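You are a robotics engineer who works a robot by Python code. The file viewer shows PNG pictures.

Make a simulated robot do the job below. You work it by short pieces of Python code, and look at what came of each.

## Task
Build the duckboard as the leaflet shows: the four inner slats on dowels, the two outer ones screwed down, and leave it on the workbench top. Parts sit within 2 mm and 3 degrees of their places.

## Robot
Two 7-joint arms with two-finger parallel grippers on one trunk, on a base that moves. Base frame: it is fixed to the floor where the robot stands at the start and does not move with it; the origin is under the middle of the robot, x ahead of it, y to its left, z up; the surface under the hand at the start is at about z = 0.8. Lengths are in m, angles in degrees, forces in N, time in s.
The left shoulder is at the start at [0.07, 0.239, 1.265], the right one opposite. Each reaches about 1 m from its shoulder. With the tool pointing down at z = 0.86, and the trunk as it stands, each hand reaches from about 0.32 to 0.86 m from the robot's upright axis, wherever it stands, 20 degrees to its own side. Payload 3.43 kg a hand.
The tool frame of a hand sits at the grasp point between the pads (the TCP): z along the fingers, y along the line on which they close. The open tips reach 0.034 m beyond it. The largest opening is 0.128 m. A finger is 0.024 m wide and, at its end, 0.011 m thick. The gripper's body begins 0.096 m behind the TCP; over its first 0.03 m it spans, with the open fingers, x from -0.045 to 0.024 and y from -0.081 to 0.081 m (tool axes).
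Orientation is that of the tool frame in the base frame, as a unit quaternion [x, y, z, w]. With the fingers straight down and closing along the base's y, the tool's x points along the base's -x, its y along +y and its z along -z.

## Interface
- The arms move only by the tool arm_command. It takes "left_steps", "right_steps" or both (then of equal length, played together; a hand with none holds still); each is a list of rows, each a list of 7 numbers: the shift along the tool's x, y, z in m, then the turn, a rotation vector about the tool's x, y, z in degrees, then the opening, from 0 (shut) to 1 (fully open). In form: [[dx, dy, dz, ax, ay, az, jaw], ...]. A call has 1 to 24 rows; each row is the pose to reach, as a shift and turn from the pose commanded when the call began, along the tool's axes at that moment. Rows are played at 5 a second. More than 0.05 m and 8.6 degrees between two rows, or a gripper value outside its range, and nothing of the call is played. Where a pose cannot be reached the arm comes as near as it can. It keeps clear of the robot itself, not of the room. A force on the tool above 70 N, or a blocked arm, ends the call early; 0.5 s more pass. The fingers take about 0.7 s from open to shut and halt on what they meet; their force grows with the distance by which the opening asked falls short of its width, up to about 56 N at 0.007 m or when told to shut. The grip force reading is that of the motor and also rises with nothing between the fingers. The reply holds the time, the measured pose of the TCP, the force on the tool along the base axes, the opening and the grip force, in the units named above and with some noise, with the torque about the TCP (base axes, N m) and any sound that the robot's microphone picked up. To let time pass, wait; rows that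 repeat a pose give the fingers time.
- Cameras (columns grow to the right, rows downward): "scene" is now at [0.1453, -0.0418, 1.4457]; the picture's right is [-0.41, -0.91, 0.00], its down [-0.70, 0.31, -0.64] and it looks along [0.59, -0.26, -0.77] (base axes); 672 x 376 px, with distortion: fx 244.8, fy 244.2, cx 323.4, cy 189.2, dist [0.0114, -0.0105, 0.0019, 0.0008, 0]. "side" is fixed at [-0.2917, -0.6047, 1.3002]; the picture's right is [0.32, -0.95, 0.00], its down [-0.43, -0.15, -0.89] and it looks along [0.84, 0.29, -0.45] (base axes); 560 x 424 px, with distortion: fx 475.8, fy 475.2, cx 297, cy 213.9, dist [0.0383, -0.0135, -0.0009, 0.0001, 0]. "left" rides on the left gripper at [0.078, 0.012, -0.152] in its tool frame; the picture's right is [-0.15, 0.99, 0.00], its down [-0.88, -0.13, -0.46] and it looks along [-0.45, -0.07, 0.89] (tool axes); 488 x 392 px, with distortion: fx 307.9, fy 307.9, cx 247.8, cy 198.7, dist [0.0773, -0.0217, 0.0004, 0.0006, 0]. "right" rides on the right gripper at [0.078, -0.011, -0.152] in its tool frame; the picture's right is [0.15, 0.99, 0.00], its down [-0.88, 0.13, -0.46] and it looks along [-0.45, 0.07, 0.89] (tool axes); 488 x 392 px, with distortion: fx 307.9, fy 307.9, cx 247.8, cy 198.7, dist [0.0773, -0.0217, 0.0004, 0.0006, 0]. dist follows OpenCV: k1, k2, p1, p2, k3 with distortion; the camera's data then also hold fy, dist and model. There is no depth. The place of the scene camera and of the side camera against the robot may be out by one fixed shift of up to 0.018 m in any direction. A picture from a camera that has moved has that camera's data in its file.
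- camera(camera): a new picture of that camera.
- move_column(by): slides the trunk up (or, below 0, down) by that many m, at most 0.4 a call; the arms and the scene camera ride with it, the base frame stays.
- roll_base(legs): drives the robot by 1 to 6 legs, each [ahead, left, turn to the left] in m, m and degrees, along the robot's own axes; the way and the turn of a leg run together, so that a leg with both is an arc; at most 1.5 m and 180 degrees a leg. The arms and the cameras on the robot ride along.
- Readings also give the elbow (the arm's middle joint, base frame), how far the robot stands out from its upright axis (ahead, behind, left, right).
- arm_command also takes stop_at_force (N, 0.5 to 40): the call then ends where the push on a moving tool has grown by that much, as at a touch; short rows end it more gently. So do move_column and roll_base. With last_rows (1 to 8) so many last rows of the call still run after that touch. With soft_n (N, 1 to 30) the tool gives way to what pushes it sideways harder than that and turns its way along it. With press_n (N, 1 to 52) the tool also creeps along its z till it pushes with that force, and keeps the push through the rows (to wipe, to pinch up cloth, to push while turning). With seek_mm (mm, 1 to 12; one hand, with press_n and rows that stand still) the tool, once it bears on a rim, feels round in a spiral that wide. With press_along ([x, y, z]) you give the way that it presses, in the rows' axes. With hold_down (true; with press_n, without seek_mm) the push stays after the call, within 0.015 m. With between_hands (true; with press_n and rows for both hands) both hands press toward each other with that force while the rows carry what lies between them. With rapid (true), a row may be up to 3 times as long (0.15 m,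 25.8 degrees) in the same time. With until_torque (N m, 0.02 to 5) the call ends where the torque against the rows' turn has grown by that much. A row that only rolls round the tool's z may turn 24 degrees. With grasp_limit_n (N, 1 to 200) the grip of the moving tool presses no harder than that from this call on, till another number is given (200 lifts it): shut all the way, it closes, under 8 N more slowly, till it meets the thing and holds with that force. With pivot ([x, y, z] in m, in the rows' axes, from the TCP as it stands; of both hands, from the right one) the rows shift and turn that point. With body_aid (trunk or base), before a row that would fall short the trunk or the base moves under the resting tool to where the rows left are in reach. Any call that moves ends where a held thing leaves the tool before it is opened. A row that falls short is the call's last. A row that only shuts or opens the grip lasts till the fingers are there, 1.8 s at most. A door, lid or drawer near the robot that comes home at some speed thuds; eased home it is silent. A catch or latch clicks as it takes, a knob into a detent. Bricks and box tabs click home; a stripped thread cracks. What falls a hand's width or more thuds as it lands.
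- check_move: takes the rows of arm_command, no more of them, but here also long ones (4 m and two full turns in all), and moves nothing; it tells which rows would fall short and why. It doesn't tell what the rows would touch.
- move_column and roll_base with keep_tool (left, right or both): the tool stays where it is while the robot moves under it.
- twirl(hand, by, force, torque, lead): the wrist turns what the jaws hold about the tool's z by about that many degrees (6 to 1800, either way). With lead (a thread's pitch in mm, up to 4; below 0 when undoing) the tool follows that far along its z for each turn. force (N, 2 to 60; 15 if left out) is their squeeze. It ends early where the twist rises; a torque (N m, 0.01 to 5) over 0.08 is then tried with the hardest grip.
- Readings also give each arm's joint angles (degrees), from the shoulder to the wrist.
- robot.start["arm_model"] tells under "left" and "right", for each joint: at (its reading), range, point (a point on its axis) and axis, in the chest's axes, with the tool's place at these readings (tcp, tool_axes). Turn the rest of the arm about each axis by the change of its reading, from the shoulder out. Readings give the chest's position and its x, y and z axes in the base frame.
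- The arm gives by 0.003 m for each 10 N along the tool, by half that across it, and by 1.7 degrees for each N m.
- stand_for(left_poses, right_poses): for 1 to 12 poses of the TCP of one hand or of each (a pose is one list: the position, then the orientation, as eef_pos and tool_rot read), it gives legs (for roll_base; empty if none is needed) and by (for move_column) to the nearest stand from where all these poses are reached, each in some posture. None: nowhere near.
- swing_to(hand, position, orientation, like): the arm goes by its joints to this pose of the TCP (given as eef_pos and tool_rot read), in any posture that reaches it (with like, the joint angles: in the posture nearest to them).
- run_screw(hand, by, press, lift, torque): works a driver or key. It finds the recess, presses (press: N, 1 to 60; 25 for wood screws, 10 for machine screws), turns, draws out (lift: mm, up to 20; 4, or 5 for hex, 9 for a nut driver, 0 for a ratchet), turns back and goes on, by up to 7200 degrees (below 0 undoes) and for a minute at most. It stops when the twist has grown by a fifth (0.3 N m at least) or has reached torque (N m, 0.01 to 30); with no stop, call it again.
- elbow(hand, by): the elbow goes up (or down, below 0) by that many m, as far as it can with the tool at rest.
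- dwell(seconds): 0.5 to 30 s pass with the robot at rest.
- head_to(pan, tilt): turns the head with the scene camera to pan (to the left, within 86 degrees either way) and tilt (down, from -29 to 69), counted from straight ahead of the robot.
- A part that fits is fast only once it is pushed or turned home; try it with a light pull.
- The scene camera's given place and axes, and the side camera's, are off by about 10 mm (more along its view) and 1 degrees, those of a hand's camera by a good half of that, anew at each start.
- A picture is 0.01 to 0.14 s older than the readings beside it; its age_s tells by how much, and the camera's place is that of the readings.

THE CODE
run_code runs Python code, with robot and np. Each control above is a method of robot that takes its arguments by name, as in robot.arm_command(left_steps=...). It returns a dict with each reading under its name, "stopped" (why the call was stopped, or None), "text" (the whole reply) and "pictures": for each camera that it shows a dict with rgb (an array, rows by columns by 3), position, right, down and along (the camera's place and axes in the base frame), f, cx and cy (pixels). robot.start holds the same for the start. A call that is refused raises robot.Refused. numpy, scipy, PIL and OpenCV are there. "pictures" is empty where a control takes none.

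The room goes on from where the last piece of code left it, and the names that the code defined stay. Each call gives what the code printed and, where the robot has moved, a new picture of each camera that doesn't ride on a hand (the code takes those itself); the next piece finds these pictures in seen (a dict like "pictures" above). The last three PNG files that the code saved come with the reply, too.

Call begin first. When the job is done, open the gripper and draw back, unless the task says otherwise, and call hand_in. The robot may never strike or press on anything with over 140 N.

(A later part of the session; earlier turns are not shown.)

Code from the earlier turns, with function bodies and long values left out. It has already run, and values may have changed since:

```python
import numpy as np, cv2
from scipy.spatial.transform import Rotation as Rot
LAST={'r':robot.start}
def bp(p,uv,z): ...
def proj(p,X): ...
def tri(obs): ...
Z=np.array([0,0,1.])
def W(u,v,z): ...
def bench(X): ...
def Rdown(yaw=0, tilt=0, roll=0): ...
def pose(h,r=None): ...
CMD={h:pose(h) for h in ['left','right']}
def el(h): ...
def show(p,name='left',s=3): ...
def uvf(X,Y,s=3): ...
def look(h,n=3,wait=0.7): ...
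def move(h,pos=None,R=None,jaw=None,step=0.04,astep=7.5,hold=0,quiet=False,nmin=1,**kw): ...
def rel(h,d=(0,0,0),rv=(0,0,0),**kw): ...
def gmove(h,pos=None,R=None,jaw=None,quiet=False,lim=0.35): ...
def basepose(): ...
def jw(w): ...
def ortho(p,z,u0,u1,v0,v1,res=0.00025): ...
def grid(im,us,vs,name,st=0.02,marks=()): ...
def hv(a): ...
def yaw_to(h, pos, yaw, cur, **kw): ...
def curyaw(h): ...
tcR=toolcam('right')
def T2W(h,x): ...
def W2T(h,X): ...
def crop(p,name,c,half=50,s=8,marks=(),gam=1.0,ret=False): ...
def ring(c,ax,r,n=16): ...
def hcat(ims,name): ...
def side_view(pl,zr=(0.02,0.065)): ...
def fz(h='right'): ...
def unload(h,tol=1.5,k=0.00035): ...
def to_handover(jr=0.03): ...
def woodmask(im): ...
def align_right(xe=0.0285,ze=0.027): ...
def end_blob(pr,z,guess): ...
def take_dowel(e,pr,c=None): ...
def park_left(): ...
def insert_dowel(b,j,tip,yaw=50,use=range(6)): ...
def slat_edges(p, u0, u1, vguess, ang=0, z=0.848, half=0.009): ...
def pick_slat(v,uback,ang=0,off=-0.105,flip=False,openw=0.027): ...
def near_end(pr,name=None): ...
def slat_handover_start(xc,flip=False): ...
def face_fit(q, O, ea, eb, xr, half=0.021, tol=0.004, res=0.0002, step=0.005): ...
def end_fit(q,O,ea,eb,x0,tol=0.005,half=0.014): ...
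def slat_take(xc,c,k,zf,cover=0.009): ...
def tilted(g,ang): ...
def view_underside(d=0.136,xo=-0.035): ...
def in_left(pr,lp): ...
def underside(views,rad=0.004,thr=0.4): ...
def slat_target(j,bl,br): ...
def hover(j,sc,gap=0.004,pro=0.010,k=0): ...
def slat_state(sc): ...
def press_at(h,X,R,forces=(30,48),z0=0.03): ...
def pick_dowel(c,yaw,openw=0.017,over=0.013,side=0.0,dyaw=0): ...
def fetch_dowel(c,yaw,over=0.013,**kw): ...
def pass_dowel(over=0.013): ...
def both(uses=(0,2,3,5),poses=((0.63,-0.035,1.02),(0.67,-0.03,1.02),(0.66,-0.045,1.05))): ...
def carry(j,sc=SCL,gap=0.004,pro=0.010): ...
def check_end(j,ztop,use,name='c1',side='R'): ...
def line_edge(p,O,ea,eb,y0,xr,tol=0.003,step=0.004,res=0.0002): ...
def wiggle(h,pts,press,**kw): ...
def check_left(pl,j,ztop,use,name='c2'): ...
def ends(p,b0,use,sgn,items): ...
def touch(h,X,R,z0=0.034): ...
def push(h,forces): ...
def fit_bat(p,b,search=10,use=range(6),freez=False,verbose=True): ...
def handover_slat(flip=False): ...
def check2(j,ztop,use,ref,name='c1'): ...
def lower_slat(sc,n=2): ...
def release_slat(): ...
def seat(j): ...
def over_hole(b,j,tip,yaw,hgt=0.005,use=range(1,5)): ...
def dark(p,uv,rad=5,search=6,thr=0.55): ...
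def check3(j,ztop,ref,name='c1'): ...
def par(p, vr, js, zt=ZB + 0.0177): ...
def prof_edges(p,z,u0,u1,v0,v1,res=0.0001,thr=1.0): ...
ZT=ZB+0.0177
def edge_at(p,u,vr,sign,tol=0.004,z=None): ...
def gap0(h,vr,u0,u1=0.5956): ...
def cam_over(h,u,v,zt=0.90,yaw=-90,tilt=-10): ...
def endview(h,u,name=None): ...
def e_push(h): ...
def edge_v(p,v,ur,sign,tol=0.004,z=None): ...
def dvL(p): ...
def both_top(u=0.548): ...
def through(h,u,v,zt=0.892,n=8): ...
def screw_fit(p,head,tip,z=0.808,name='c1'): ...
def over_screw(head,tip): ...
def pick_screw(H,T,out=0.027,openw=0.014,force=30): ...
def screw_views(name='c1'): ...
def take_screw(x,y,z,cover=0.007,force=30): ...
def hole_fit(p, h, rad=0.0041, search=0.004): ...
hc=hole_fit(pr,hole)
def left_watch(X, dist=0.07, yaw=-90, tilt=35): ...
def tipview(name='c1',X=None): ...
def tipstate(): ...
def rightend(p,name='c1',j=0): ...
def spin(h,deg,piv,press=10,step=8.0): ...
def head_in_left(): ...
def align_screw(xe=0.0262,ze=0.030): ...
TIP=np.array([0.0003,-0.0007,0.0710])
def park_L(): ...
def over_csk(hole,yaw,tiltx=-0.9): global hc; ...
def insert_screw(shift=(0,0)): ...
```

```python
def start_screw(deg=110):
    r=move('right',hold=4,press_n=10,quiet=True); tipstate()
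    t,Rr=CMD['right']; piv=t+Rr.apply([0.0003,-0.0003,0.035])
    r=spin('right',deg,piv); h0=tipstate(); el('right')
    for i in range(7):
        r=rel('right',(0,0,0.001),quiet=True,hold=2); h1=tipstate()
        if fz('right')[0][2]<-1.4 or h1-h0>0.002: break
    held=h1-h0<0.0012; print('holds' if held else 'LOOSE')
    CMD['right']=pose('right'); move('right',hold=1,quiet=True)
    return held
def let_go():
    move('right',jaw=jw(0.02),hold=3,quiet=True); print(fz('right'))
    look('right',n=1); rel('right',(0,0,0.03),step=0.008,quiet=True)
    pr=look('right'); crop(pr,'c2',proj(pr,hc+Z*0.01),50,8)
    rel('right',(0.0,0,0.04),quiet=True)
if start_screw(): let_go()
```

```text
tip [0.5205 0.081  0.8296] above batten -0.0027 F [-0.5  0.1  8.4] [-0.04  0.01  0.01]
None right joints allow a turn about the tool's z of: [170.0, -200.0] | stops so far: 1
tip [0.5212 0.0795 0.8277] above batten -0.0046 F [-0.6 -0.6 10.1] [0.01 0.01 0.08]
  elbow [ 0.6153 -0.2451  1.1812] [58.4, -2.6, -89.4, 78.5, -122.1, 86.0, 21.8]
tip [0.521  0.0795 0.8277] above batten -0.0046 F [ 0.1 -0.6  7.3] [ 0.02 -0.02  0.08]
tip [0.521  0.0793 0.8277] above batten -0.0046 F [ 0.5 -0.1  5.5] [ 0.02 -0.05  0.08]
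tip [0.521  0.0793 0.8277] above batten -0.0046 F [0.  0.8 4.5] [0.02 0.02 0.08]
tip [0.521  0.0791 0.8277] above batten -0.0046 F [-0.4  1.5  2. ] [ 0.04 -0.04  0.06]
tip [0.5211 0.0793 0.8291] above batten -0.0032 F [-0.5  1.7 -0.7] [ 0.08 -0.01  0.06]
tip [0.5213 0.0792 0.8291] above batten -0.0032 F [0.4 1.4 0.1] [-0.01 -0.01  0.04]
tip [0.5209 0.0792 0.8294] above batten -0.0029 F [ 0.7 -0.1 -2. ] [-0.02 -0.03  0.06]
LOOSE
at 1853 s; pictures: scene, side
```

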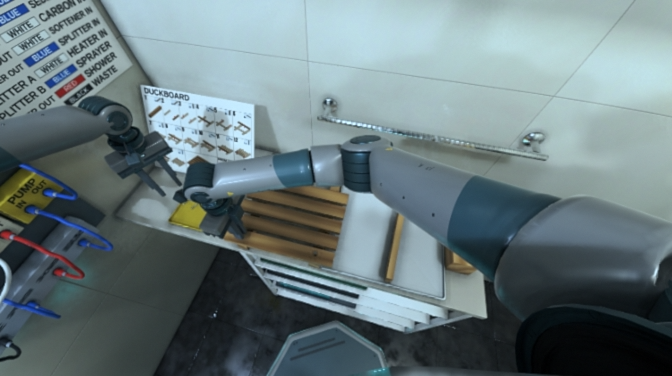

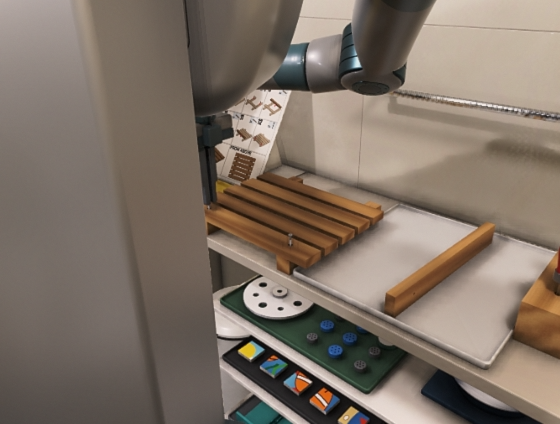

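```python
let_go()
yaw_to('right',W(0.58,-0.15,1.0),0,curyaw('right'),jaw=jw(0.06))
gmove('right',W(0.60,-0.30,1.02),Rdown(0,0)); basepose()
print(LAST['r'].keys()); print(LAST['r']['text'])
```

```text
(array([ 0.4, -0.2, -0.2]), array([-0.04,  0.01,  0.  ]))
t=1861.8 right uvz=[ 0.5809 -0.1506  0.9997] F=[-0.3 -0.3  0.3] T=[ 0.05 -0.01  0.01] w=0.0600 g=0.1 stop=None
  elbow [ 0.7399 -0.4471  1.2814] [72.8, 30.2, -97.5, 122.3, -111.7, 84.2, -55.8]
t=1863.3 right uvz=[ 0.6004 -0.3011  1.0184] F=[-0.6  0.4  0.2] T=[ 0.02  0.01 -0.04] w=0.0600 g=0.0 stop=None
  elbow [ 0.7266 -0.6111  1.3127] [73.9, 52.4, -100.1, 137.6, -113.9, 82.2, -62.1]
dict_keys(['stopped', 'text', 'clock', 'left_eef_pos', 'left_tool_rot', 'left_wrist_force', 'left_wrist_torque', 'left_width', 'left_gripper_force', 'left_joint angles', 'left_elbow', 'right_eef_pos', 'right_tool_rot', 'right_wrist_force', 'right_wrist_torque', 'right_width', 'right_gripper_force', 'right_joint angles', 'right_elbow', "right joints allow a turn about the tool's z of", 'trunk travel left (down, up)', 'robot x, y, heading', 'stands out', 'chest position', 'chest axes', 'head pan, tilt', 'stops so far', 'pictures', 'err'])
clock: 1863.3
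left_eef_pos: [0.6545, 0.067, 0.9794]
left_tool_rot: [-0.322, 0.947, 0.003, 0.0]
left_wrist_force: [0.2, 0.0, 0.0]
left_wrist_torque: [0.05, -0.02, 0.03]
left_width: 0.0396
left_gripper_force: 0.0
left_joint angles: [81.3, 39.8, -104.3, 78.9, 86.7, -69.4, 70.6]
left_elbow: [0.365, 0.2059, 1.339]
right_eef_pos: [0.4403, -0.5072, 1.0184]
right_tool_rot: [0.196, 0.981, -0.001, -0.001]
right_wrist_force: [-0.6, 0.4, 0.2]
right_wrist_torque: [0.02, 0.01, -0.04]
right_width: 0.06
right_gripper_force: 0.0
right_joint angles: [73.9, 52.4, -100.1, 137.6, -113.9, 82.2, -62.1]
right_elbow: [0.4389, -0.8419, 1.3127]
right joints allow a turn about the tool's z of: [250.0, -120.0]
trunk travel left (down, up): [-0.88, 0.06]
robot x, y, heading: [0.0222, -0.3273, 7.6]
stands out: [0.737, 0.299, 0.571, 0.633]
chest position: [0.028, -0.3295, 1.3994]
chest axes: [[0.9913, 0.1313, -0.0045], [-0.1313, 0.9913, -0.0004], [0.0044, 0.001, 1.0]]
head pan, tilt: [-15.1, 55.9]
stops so far: 1
at 1863 s; pictures: scene, side, c2.png
```

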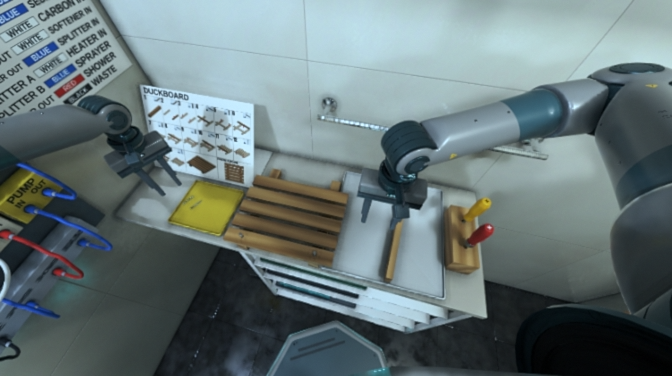

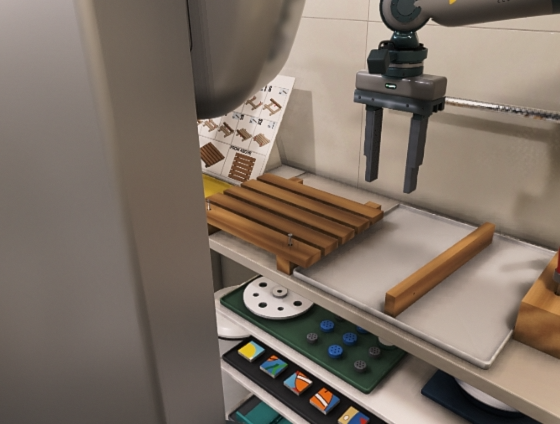

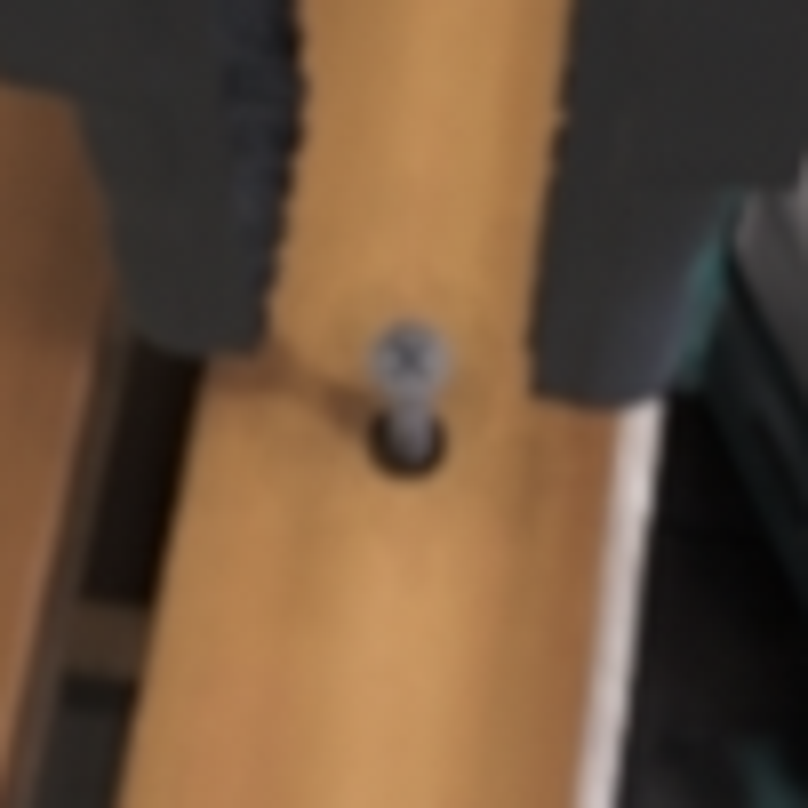

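```python
gmove('right',W(0.70,-0.36,1.0),Rdown(-30,0),jaw=jw(0.10))
gmove('right',W(0.70,-0.45,0.96),Rdown(-90,20))
p1=look('right',4); show(p1,'c1',2.5)
```

```text
t=1865.6 right uvz=[ 0.7004 -0.3608  1.0007] F=[-0.4 -0.4 -0.5] T=[ 0.   -0.01  0.  ] w=0.1003 g=0.1 stop=None
  elbow [ 0.691  -0.6885  1.3284] [71.4, 63.8, -96.0, 125.3, -110.5, 76.3, -55.9]
t=1868.7 right uvz=[ 0.7001 -0.4505  0.9611] F=[ 0.2 -0.5  0.6] T=[ 0.   -0.01  0.03] w=0.1003 g=0.1 stop=None
  elbow [ 0.685  -0.6869  1.3034] [66.5, 63.2, -98.4, 121.8, -114.7, 91.0, 3.6]
at 1869 s; pictures: scene, side, c1.png
```

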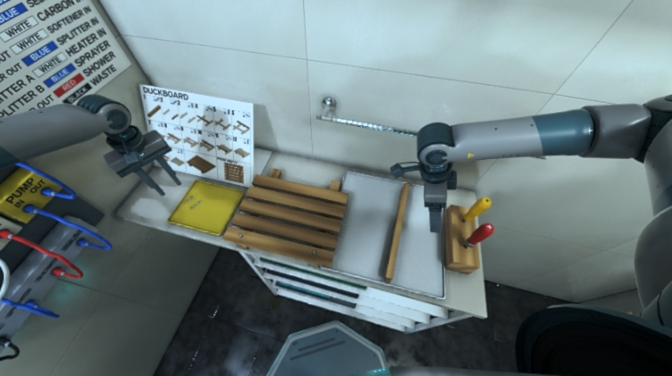

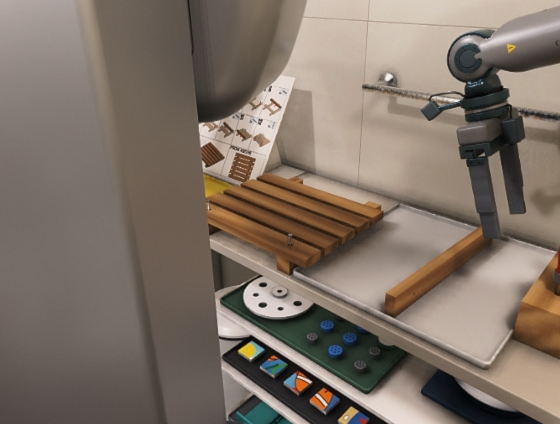

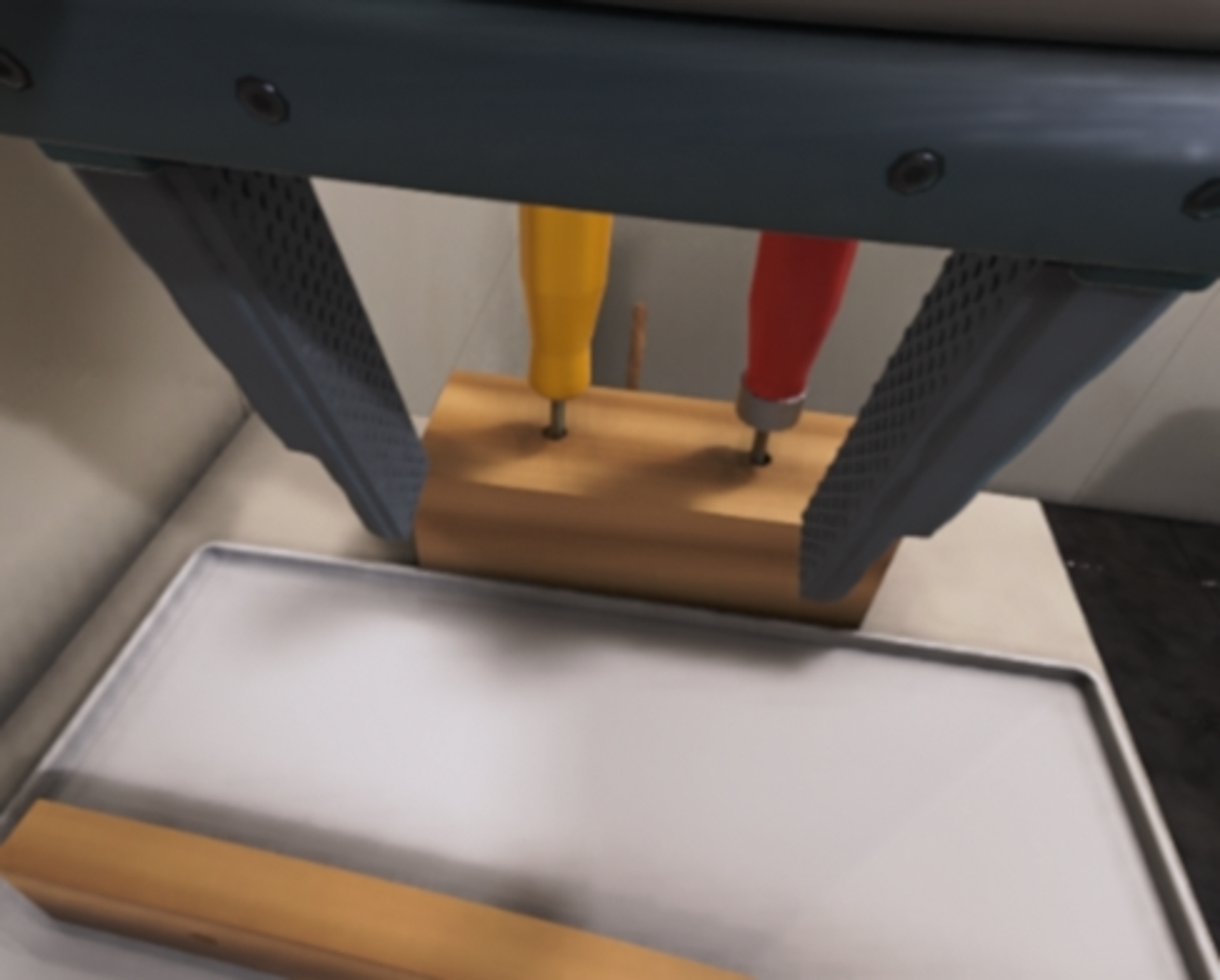

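```python
gmove('right',W(0.72,-0.47,1.01),Rdown(-90,20))
p2=look('right',4); show(p2,'c1',2.5)
gmove('right',W(0.735,-0.50,1.06),Rdown(-45,5),quiet=True)
gmove('right',W(0.735,-0.572,1.05),Rdown(0,0))
p3=look('right',4); show(p3,'c2',2.5)
```

```text
t=1870.4 right uvz=[ 0.7207 -0.4696  1.008 ] F=[-0.3 -0.4  0.3] T=[ 0.01 -0.02 -0.01] w=0.1003 g=0.0 stop=None
  elbow [ 0.6743 -0.711   1.3293] [70.8, 67.4, -95.6, 123.0, -110.2, 94.8, -1.3]
t=1875.7 right uvz=[ 0.7347 -0.573   1.0517] F=[ 1.2 -0.4  0. ] T=[ 0.01 -0.02  0.  ] w=0.1003 g=0.0 stop=None
  elbow [ 0.5499 -0.8345  1.3954] [70.8, 92.8, -90.7, 122.6, -100.0, 73.1, -118.5]
at 1876 s; pictures: scene, side, c1.png, c2.png
```

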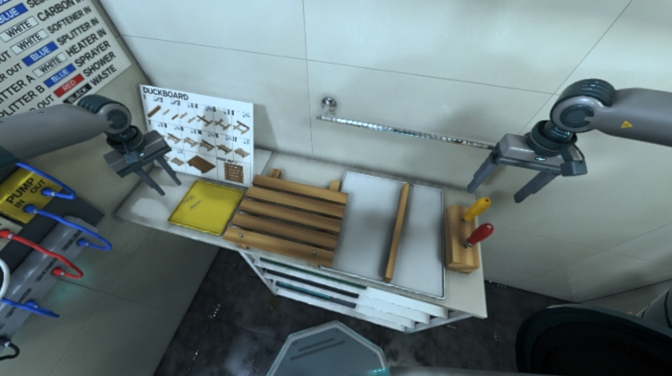

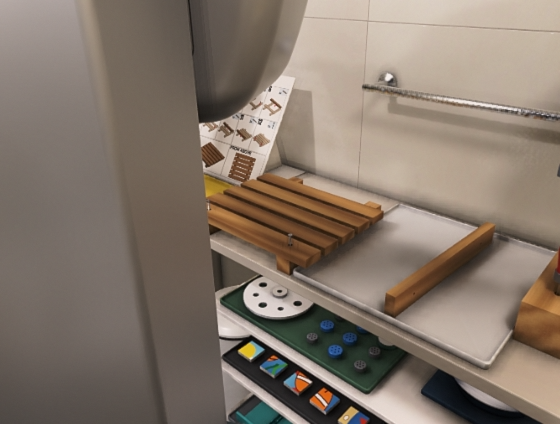

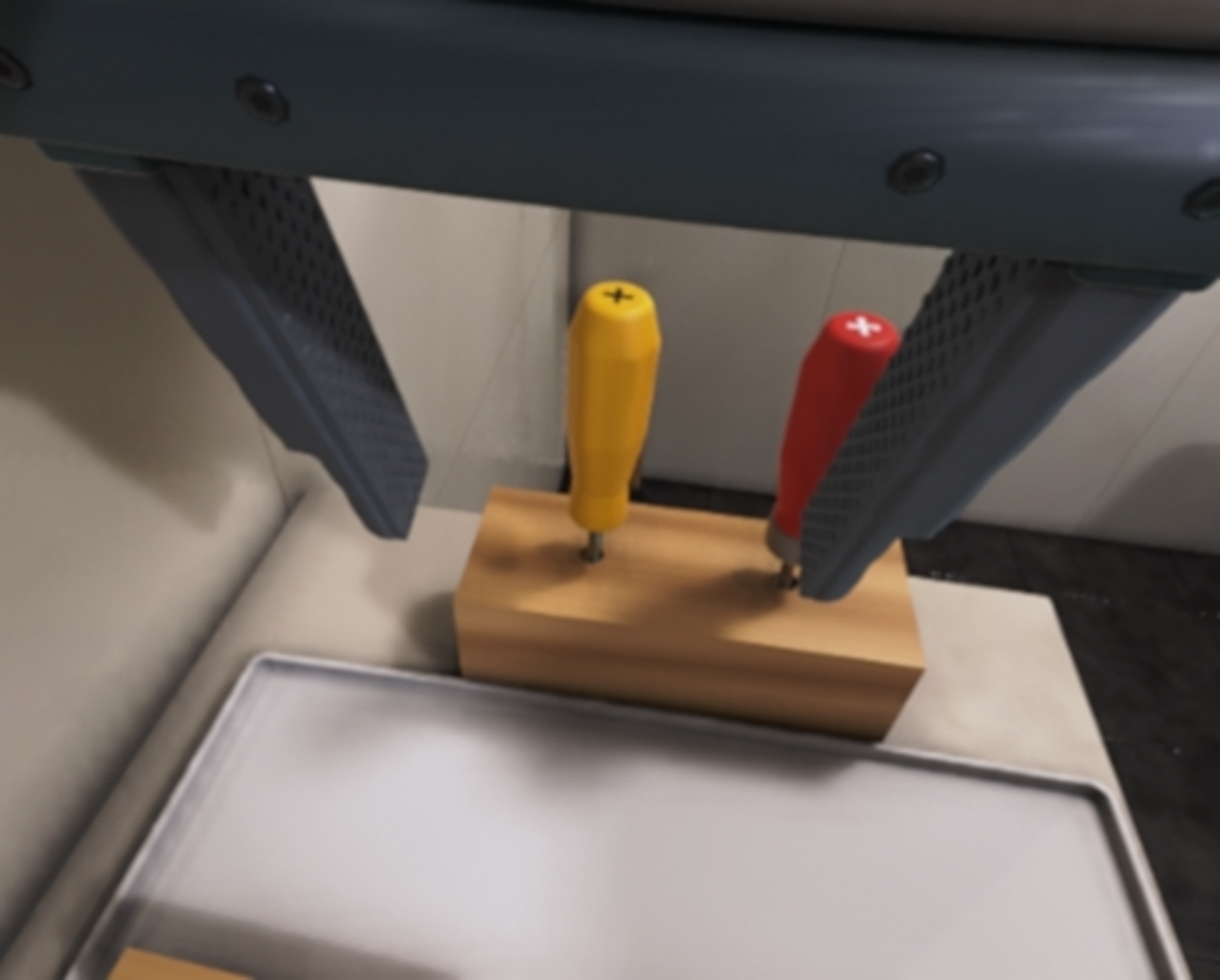

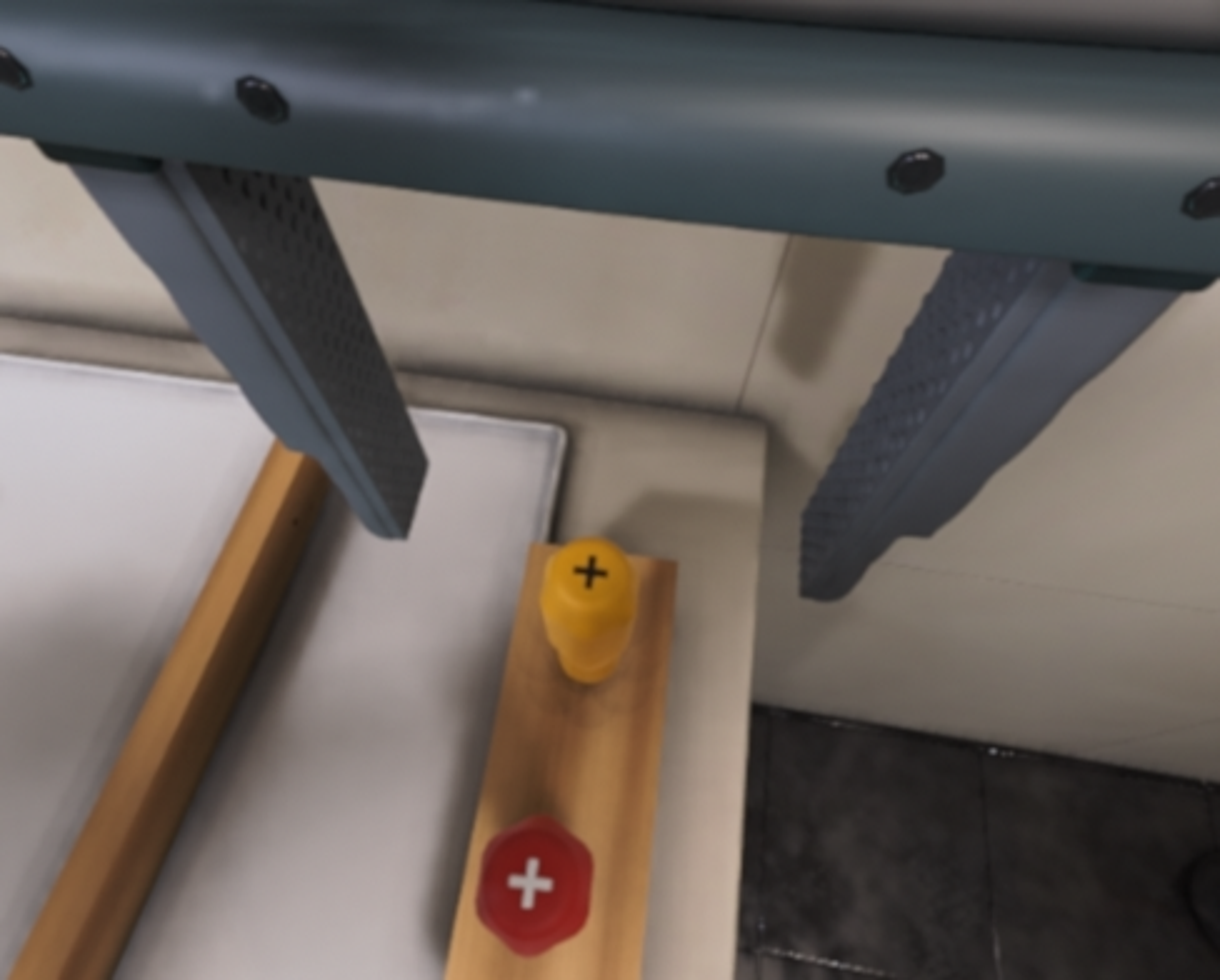

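```python
Xy,e=tri([(p2,uvf(618,295,2.5)),(p3,uvf(590,572,2.5))]); print('yellow top',bench(Xy),e)
Xr,e=tri([(p2,uvf(863,326,2.5)),(p3,uvf(530,883,2.5))]); print('red top',bench(Xr),e)
Hy,e=tri([(p1,uvf(555,433,2.5)),(p2,uvf(593,555,2.5))]); print('yellow hole',bench(Hy),e)
Hr,e=tri([(p1,uvf(759,459,2.5)),(p2,uvf(788,582,2.5))]); print('red hole',bench(Hr),e)
for z in (0.866,0.868,0.870): print(z,bench(bp(p1,uvf(555,433,2.5),z)),bench(bp(p2,uvf(593,555,2.5),z)))
yaw_to('left',W(0.60,0.25,0.97),0,curyaw('left'),jaw=jw(0.11))
gmove('left',W(0.66,0.22,0.90),Rdown(0,25))
pl=look('left',6); show(pl,'c1',3)
```

```text
yellow top [ 0.7291 -0.5683  0.9957] [0.0004, 0.0004]
red top [ 0.65   -0.5654  0.9953] [0.0002, 0.0002]
yellow hole [ 0.731  -0.5598  0.875 ] [0.0002, 0.0002]
red hole [ 0.6481 -0.559   0.8754] [0.0001, 0.0001]
0.866 [ 0.7326 -0.5703  0.866 ] [ 0.7319 -0.5675  0.866 ]
0.868 [ 0.7322 -0.568   0.868 ] [ 0.7317 -0.5658  0.868 ]
0.87 [ 0.7318 -0.5657  0.87  ] [ 0.7315 -0.564   0.87  ]
t=1880.6 left uvz=[0.5994 0.2503 0.9705] F=[-0.2 -0.4 -0.4] T=[-0.02 -0.02 -0.02] w=0.1096 g=0.0 stop=None
  elbow [0.2878 0.32   1.3355] [81.3, 35.6, -105.6, 82.4, 85.3, -68.4, 18.9]
t=1883.0 left uvz=[0.6593 0.2192 0.8994] F=[0.4 0.2 0.1] T=[-0.02  0.    0.  ] w=0.1096 g=0.0 stop=None
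  elbow [0.2655 0.309  1.2675] [70.2, 36.4, -103.3, 84.6, 60.5, -41.6, 32.4]
at 1884 s; pictures: scene, side, c1.png
```

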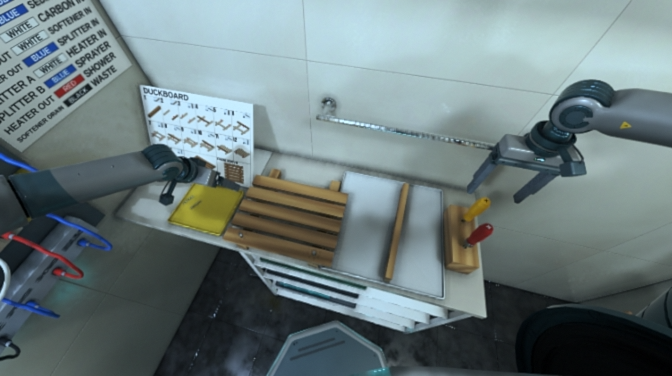

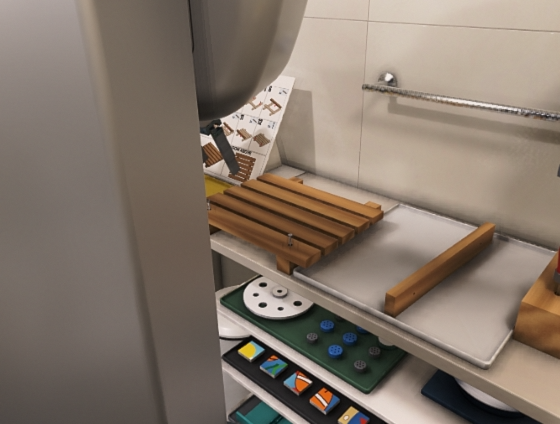

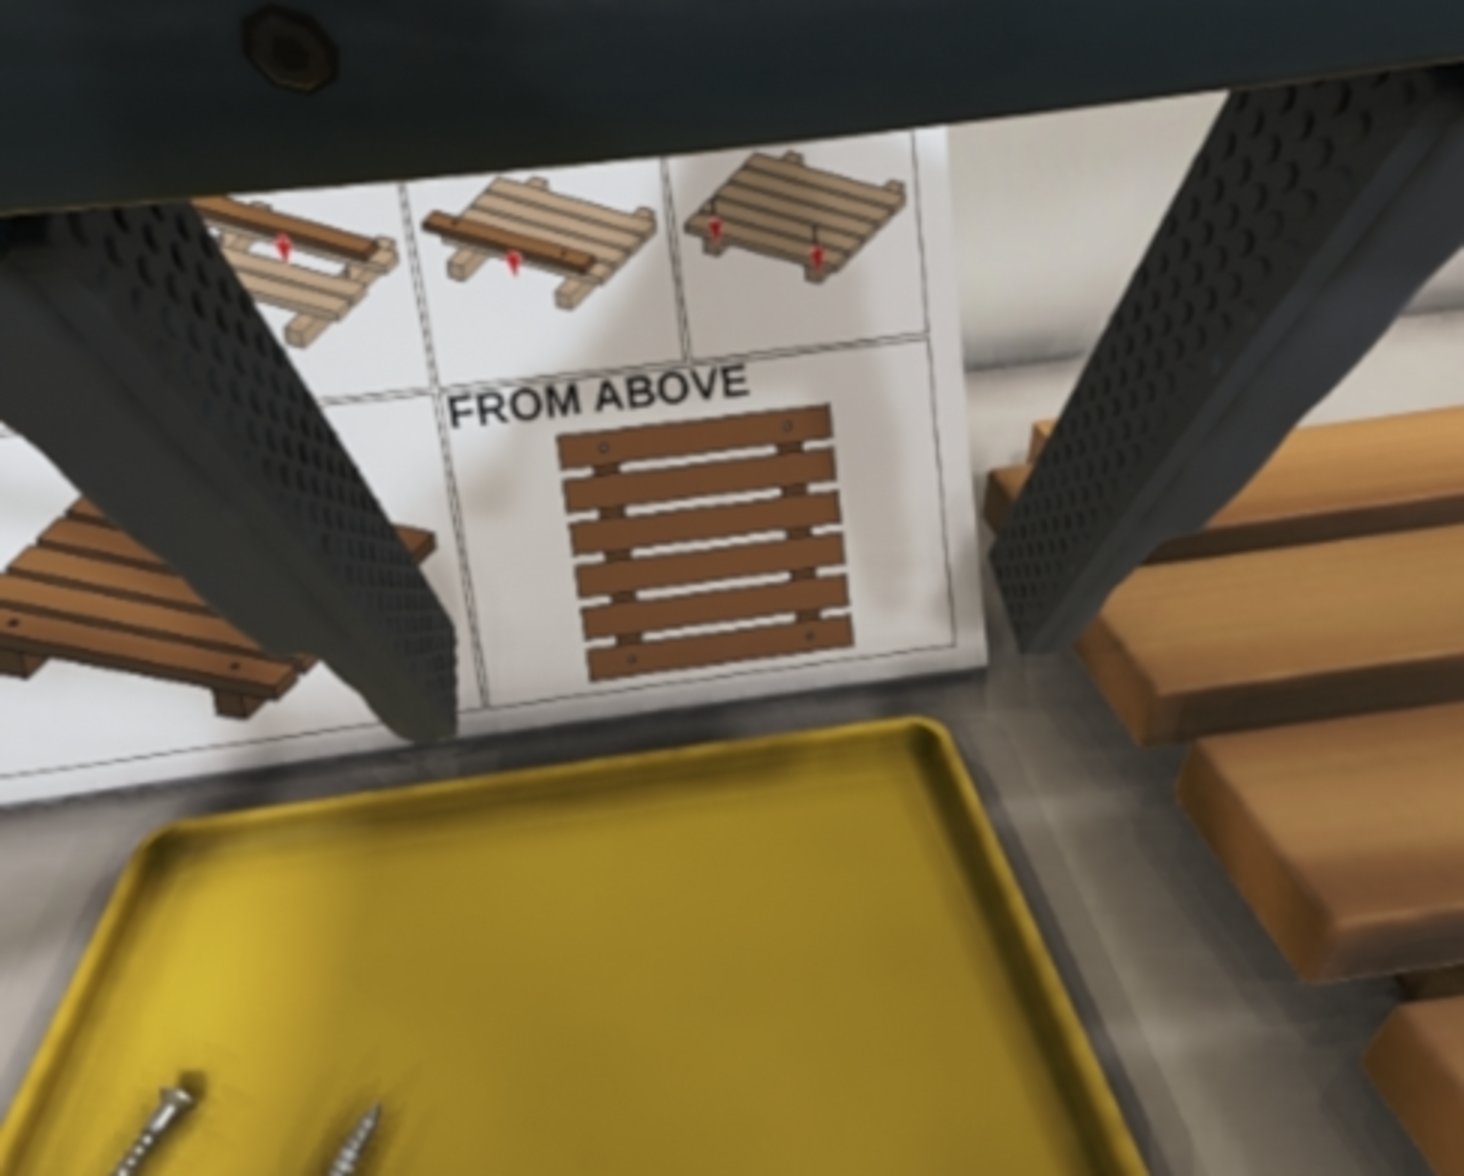

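```python
gmove('left',W(0.60,0.25,0.97),Rdown(0,0),quiet=True,jaw=jw(0.04))
gmove('right',W(0.665,-0.565,1.045),Rdown(0,0),jaw=jw(0.07))
p4=look('right',4)
im,us,vs=ortho(p4,0.872,0.57,0.80,-0.63,-0.50,0.0003); I1=grid(im,us,vs,None,0.02)
im,us,vs=ortho(p3,0.980,0.62,0.68,-0.595,-0.535,0.0001); im=(255*(im/255.)**0.6).astype(np.uint8); I2=grid(im,us,vs,None,0.01)
hcat([I1,I2],'c1'); show(p4,'c2',2)
print(bench(p3['position']),bench(p4['position']))
```

```text
t=1887.9 right uvz=[ 0.6656 -0.5644  1.0452] F=[ 0.4  0.1 -0.6] T=[-0.04 -0.02 -0.02] w=0.0758 g=0.0 stop=None
  elbow [ 0.5287 -0.8545  1.4075] [67.1, 96.7, -92.7, 134.7, -107.1, 70.2, -109.3]
[ 0.6561 -0.5814  1.2069] [ 0.5853 -0.5747  1.199 ]
at 1889 s; pictures: scene, side, c1.png, c2.png
```

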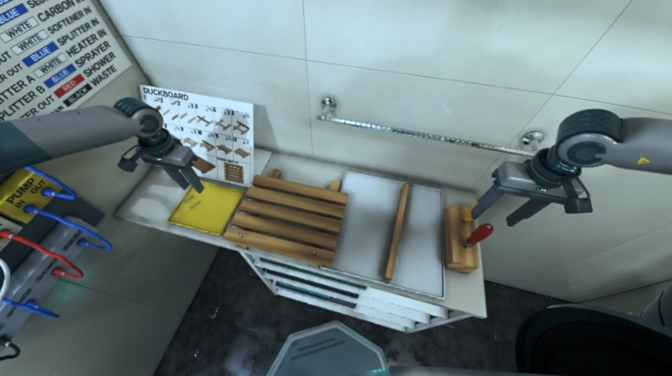

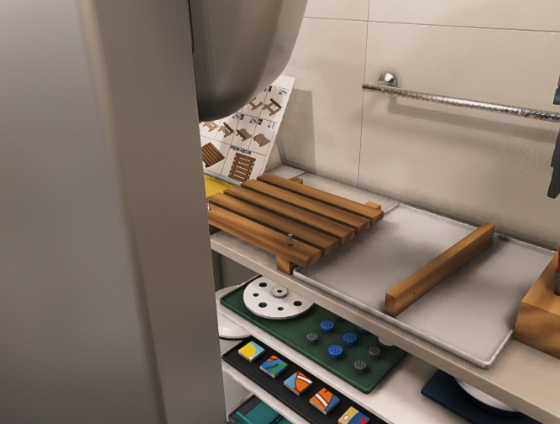

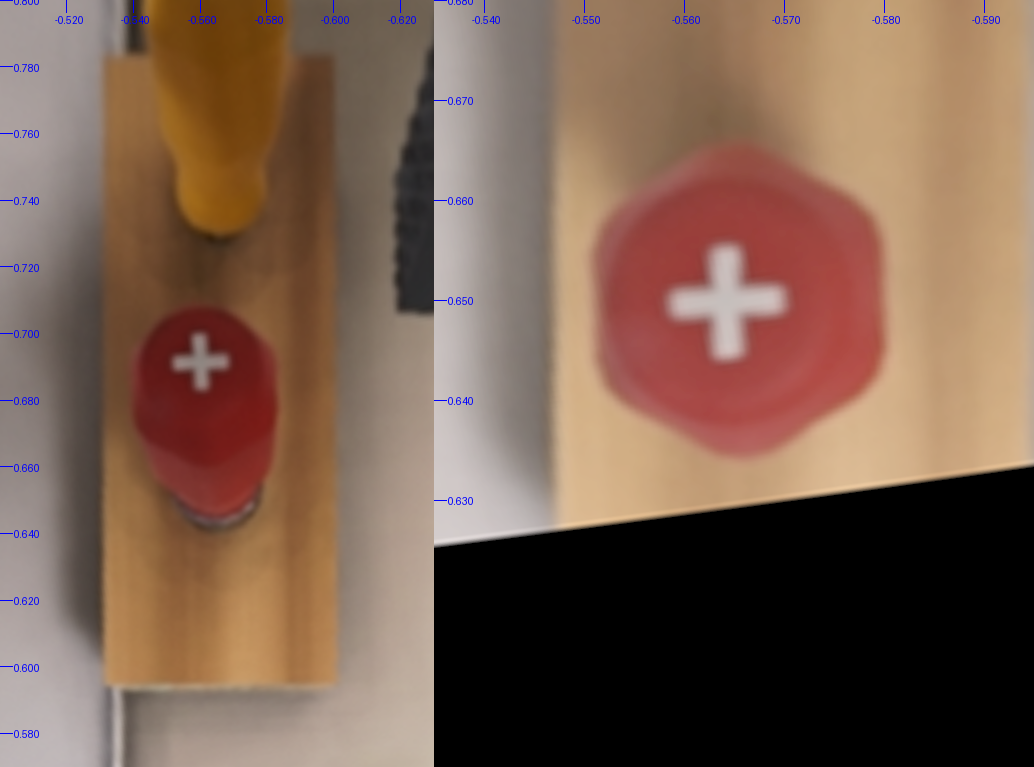

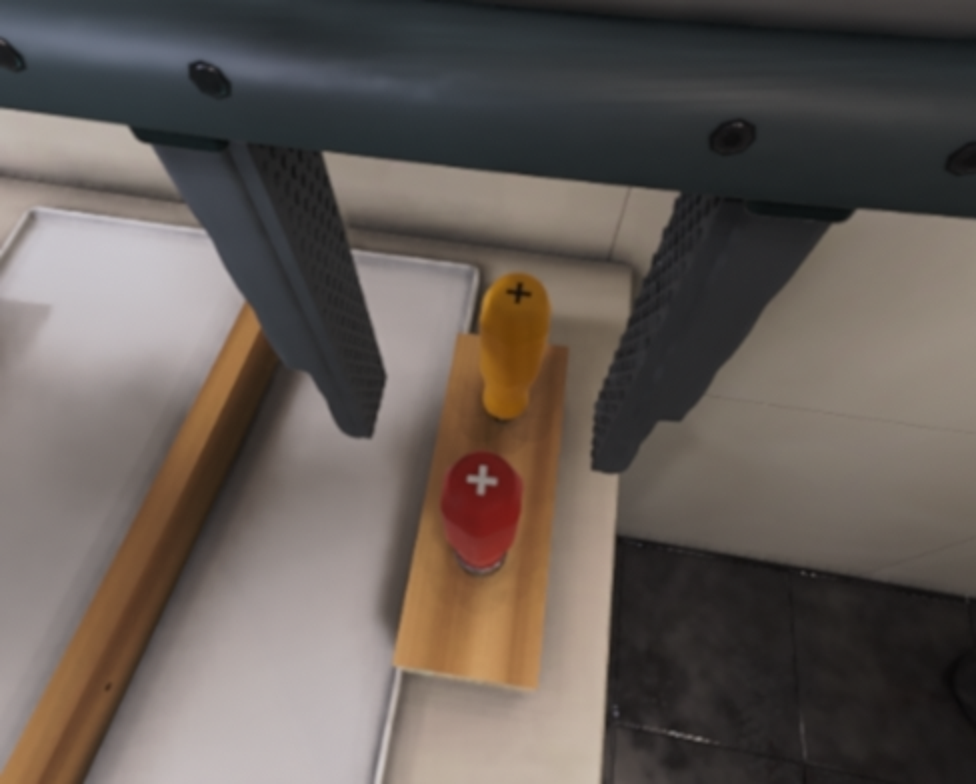

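```python
DR=W(0.650,-0.5654,0.970); RDR=Rdown(2,0)
move('right',DR+Z*0.068,RDR,jaw=jw(0.045),quiet=True,hold=2)
p=look('right',4); X=bp(p,dark(dict(p,rgb=255-p['rgb'][...,[1,1,1]]),proj(p,Xr),6,8),0.9953) if False else None
im,us,vs=ortho(p,0.9953,0.625,0.675,-0.59,-0.54,0.0001); g=im[...,1].astype(float); m=g>0.5*(g[200:300,200:300].max()+np.median(g[200:300,200:300])); m[:160]=0;m[340:]=0;m[:,:160]=0;m[:,340:]=0
yy,xx=np.nonzero(m); cu,cv_=us[yy].mean(),vs[xx].mean(); print('cross',cu,cv_)
assert abs(cu-0.65)<0.003 and abs(cv_+0.5654)<0.003
DR=W(cu,cv_,0.970)
r=move('right',DR,RDR,step=0.006,stop_at_force=5)
if not r['stopped']:
    r=move('right',jaw=0,hold=4,grasp_limit_n=200); p=look('right'); show(p,'c1',2); DRPOSE=CMD['right']; print(bench(DRPOSE[0]))
```

```text
cross 0.6506561418938754 -0.5658359425388422
t=1893.7 right uvz=[ 0.6509 -0.5644  0.9705] F=[ 0.  -0.3 -0.4] T=[0.03 0.   0.05] w=0.0446 g=0.1 stop=None
t=1895.0 right uvz=[ 0.6511 -0.5649  0.9704] F=[-0.3  1.  -0.3] T=[ 0.05  0.   -0.01] w=0.0266 g=55.9 stop=None
[ 0.6508 -0.5652  0.9708]
at 1896 s; pictures: scene, side, c1.png
```

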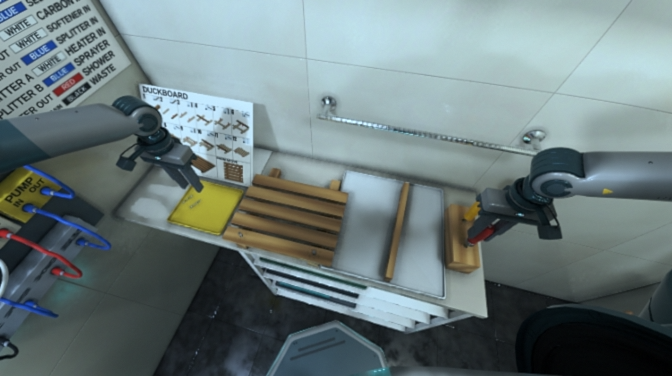

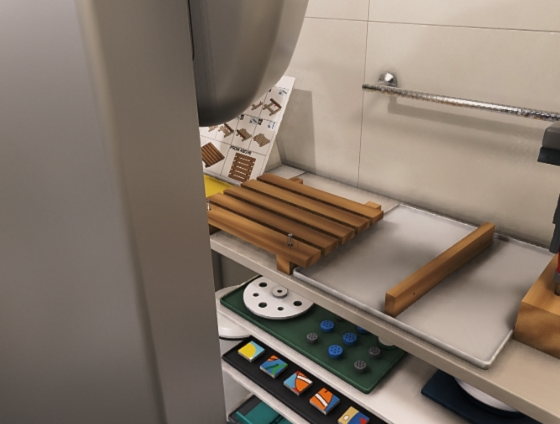

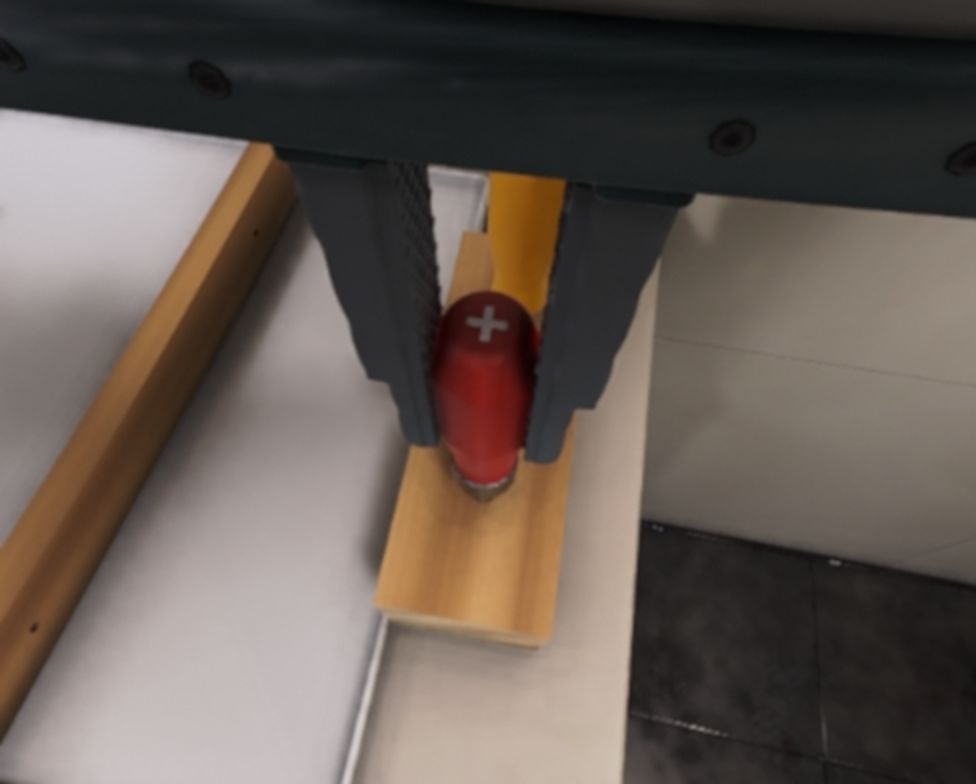

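```python
r=rel('right',(0,0,0.04),step=0.005,stop_at_force=8); el('right')
r=rel('right',(0,0,0.045),step=0.005,stop_at_force=8); el('right')
p=look('right',4); crop(p,'c1',proj(tcR,[0,0,0.13]),50,8,[proj(tcR,[0,0,z]) for z in (0.10,0.12,0.14,0.16,0.18)]); p5=p
```

```text
t=1898.0 right uvz=[ 0.6508 -0.5649  1.0106] F=[-0.4  0.5 -0.4] T=[0.04 0.05 0.  ] w=0.0266 g=56.0 stop=None
  elbow [ 0.5349 -0.8493  1.3983] [63.1, 95.6, -95.3, 134.8, -112.2, 65.8, -108.0]
t=1900.3 right uvz=[ 0.651  -0.5651  1.055 ] F=[ 0.1  0.2 -1.9] T=[-0.01  0.02  0.03] w=0.0266 g=56.0 stop=None
  elbow [ 0.514  -0.8576  1.4064] [65.6, 98.6, -89.8, 137.6, -106.1, 71.2, -110.2]
at 1901 s; pictures: scene, side, c1.png
```

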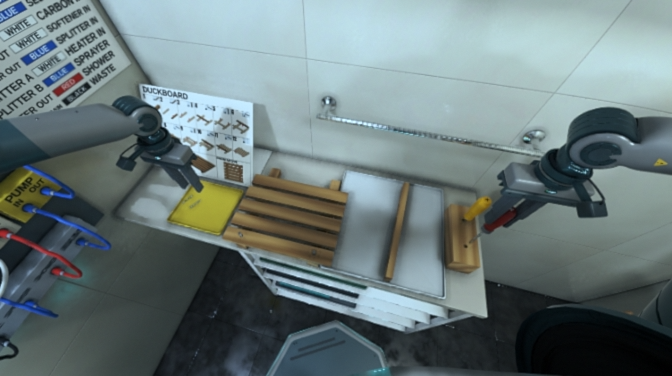

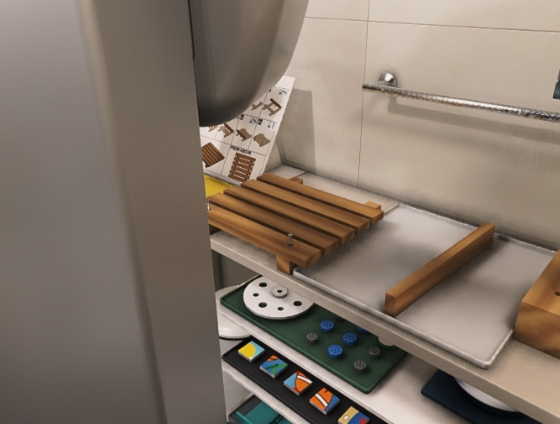

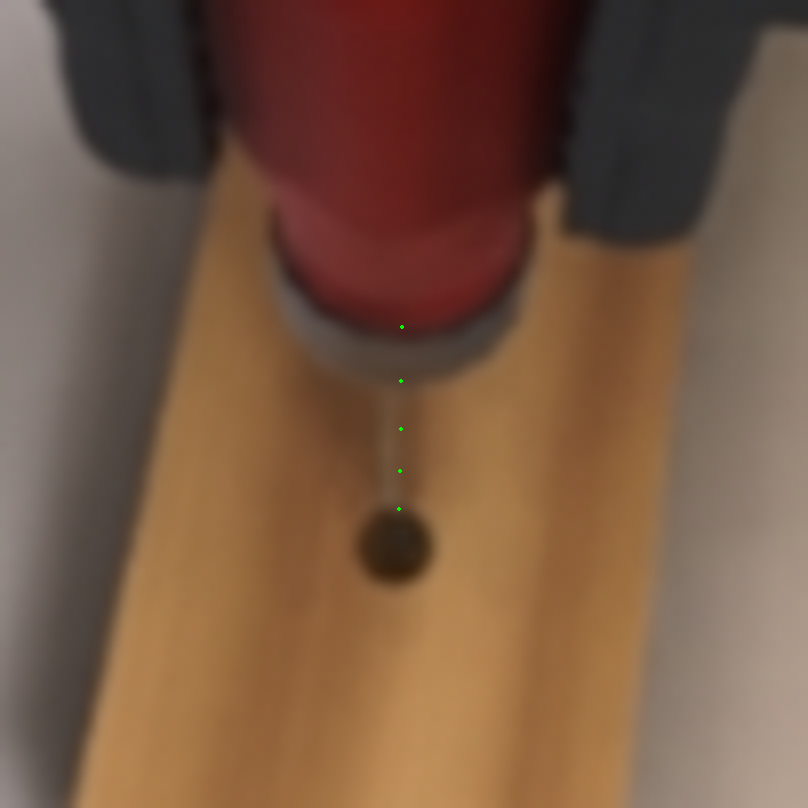

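```python
uvh=dark(p5,proj(tcR,[0,0,0.2]),5,6); DH=bp(p5,uvh,0.869); print('block hole',bench(DH),uvh, bench(bp(p5,uvh,0.872)))
gmove('right',W(0.67,-0.50,1.075),RDR,quiet=True); gmove('right',W(0.69,-0.38,1.08),Rdown(0,0),quiet=True); el('right')
gmove('right',W(0.63,-0.12,1.08),Rdown(0,0))
gmove('left',W(0.60,0.20,0.97),Rdown(-20,0),quiet=True,jaw=jw(0.11))
yaw_to('left',W(0.61,0.13,0.96),-90,curyaw('left'))
gmove('left',W(0.62,0.03,0.94),Rdown(-90,20))
gmove('left',W(0.62,-0.03,0.93),Rdown(-90,40))
pl=look('left',4); look('right',n=1,wait=0); show(pl,'c1',2)
```

```text
block hole [ 0.6481 -0.5657  0.869 ] [246.1907 122.2999] [ 0.6474 -0.5659  0.872 ]
  elbow [ 0.6745 -0.715   1.3475] [74.7, 68.7, -86.1, 132.5, -101.4, 86.2, -85.9]
t=1907.1 right uvz=[ 0.6317 -0.1196  1.078 ] F=[-0.7  0.4 -1.2] T=[-0.02  0.   -0.02] w=0.0266 g=56.0 stop=None
  elbow [ 0.7472 -0.4381  1.3091] [77.5, 29.5, -86.6, 116.4, -101.2, 92.2, -63.5]
t=1913.6 left uvz=[0.6109 0.1302 0.9596] F=[-1.   0.6  0.8] T=[-0.03  0.02 -0.01] w=0.1097 g=0.1 stop=None
  elbow [0.3399 0.2845 1.3352] [82.9, 27.4, -110.1, 91.6, 82.3, -66.9, -52.9]
t=1915.6 left uvz=[0.6196 0.0322 0.9402] F=[0.4 0.2 0. ] T=[ 0.01 -0.03 -0.01] w=0.1097 g=0.1 stop=None
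  elbow [0.3418 0.2706 1.2807] [74.6, 25.5, -102.5, 88.1, 94.1, -59.9, -61.2]
t=1916.9 left uvz=[ 0.6209 -0.029   0.9295] F=[-0.6 -0.4 -0.9] T=[-0.02 -0.01  0.02] w=0.1097 g=0.1 stop=None
  elbow [0.3272 0.2557 1.2218] [65.0, 25.1, -93.7, 81.8, 109.6, -57.3, -77.3]
at 1918 s; pictures: scene, side, c1.png
```

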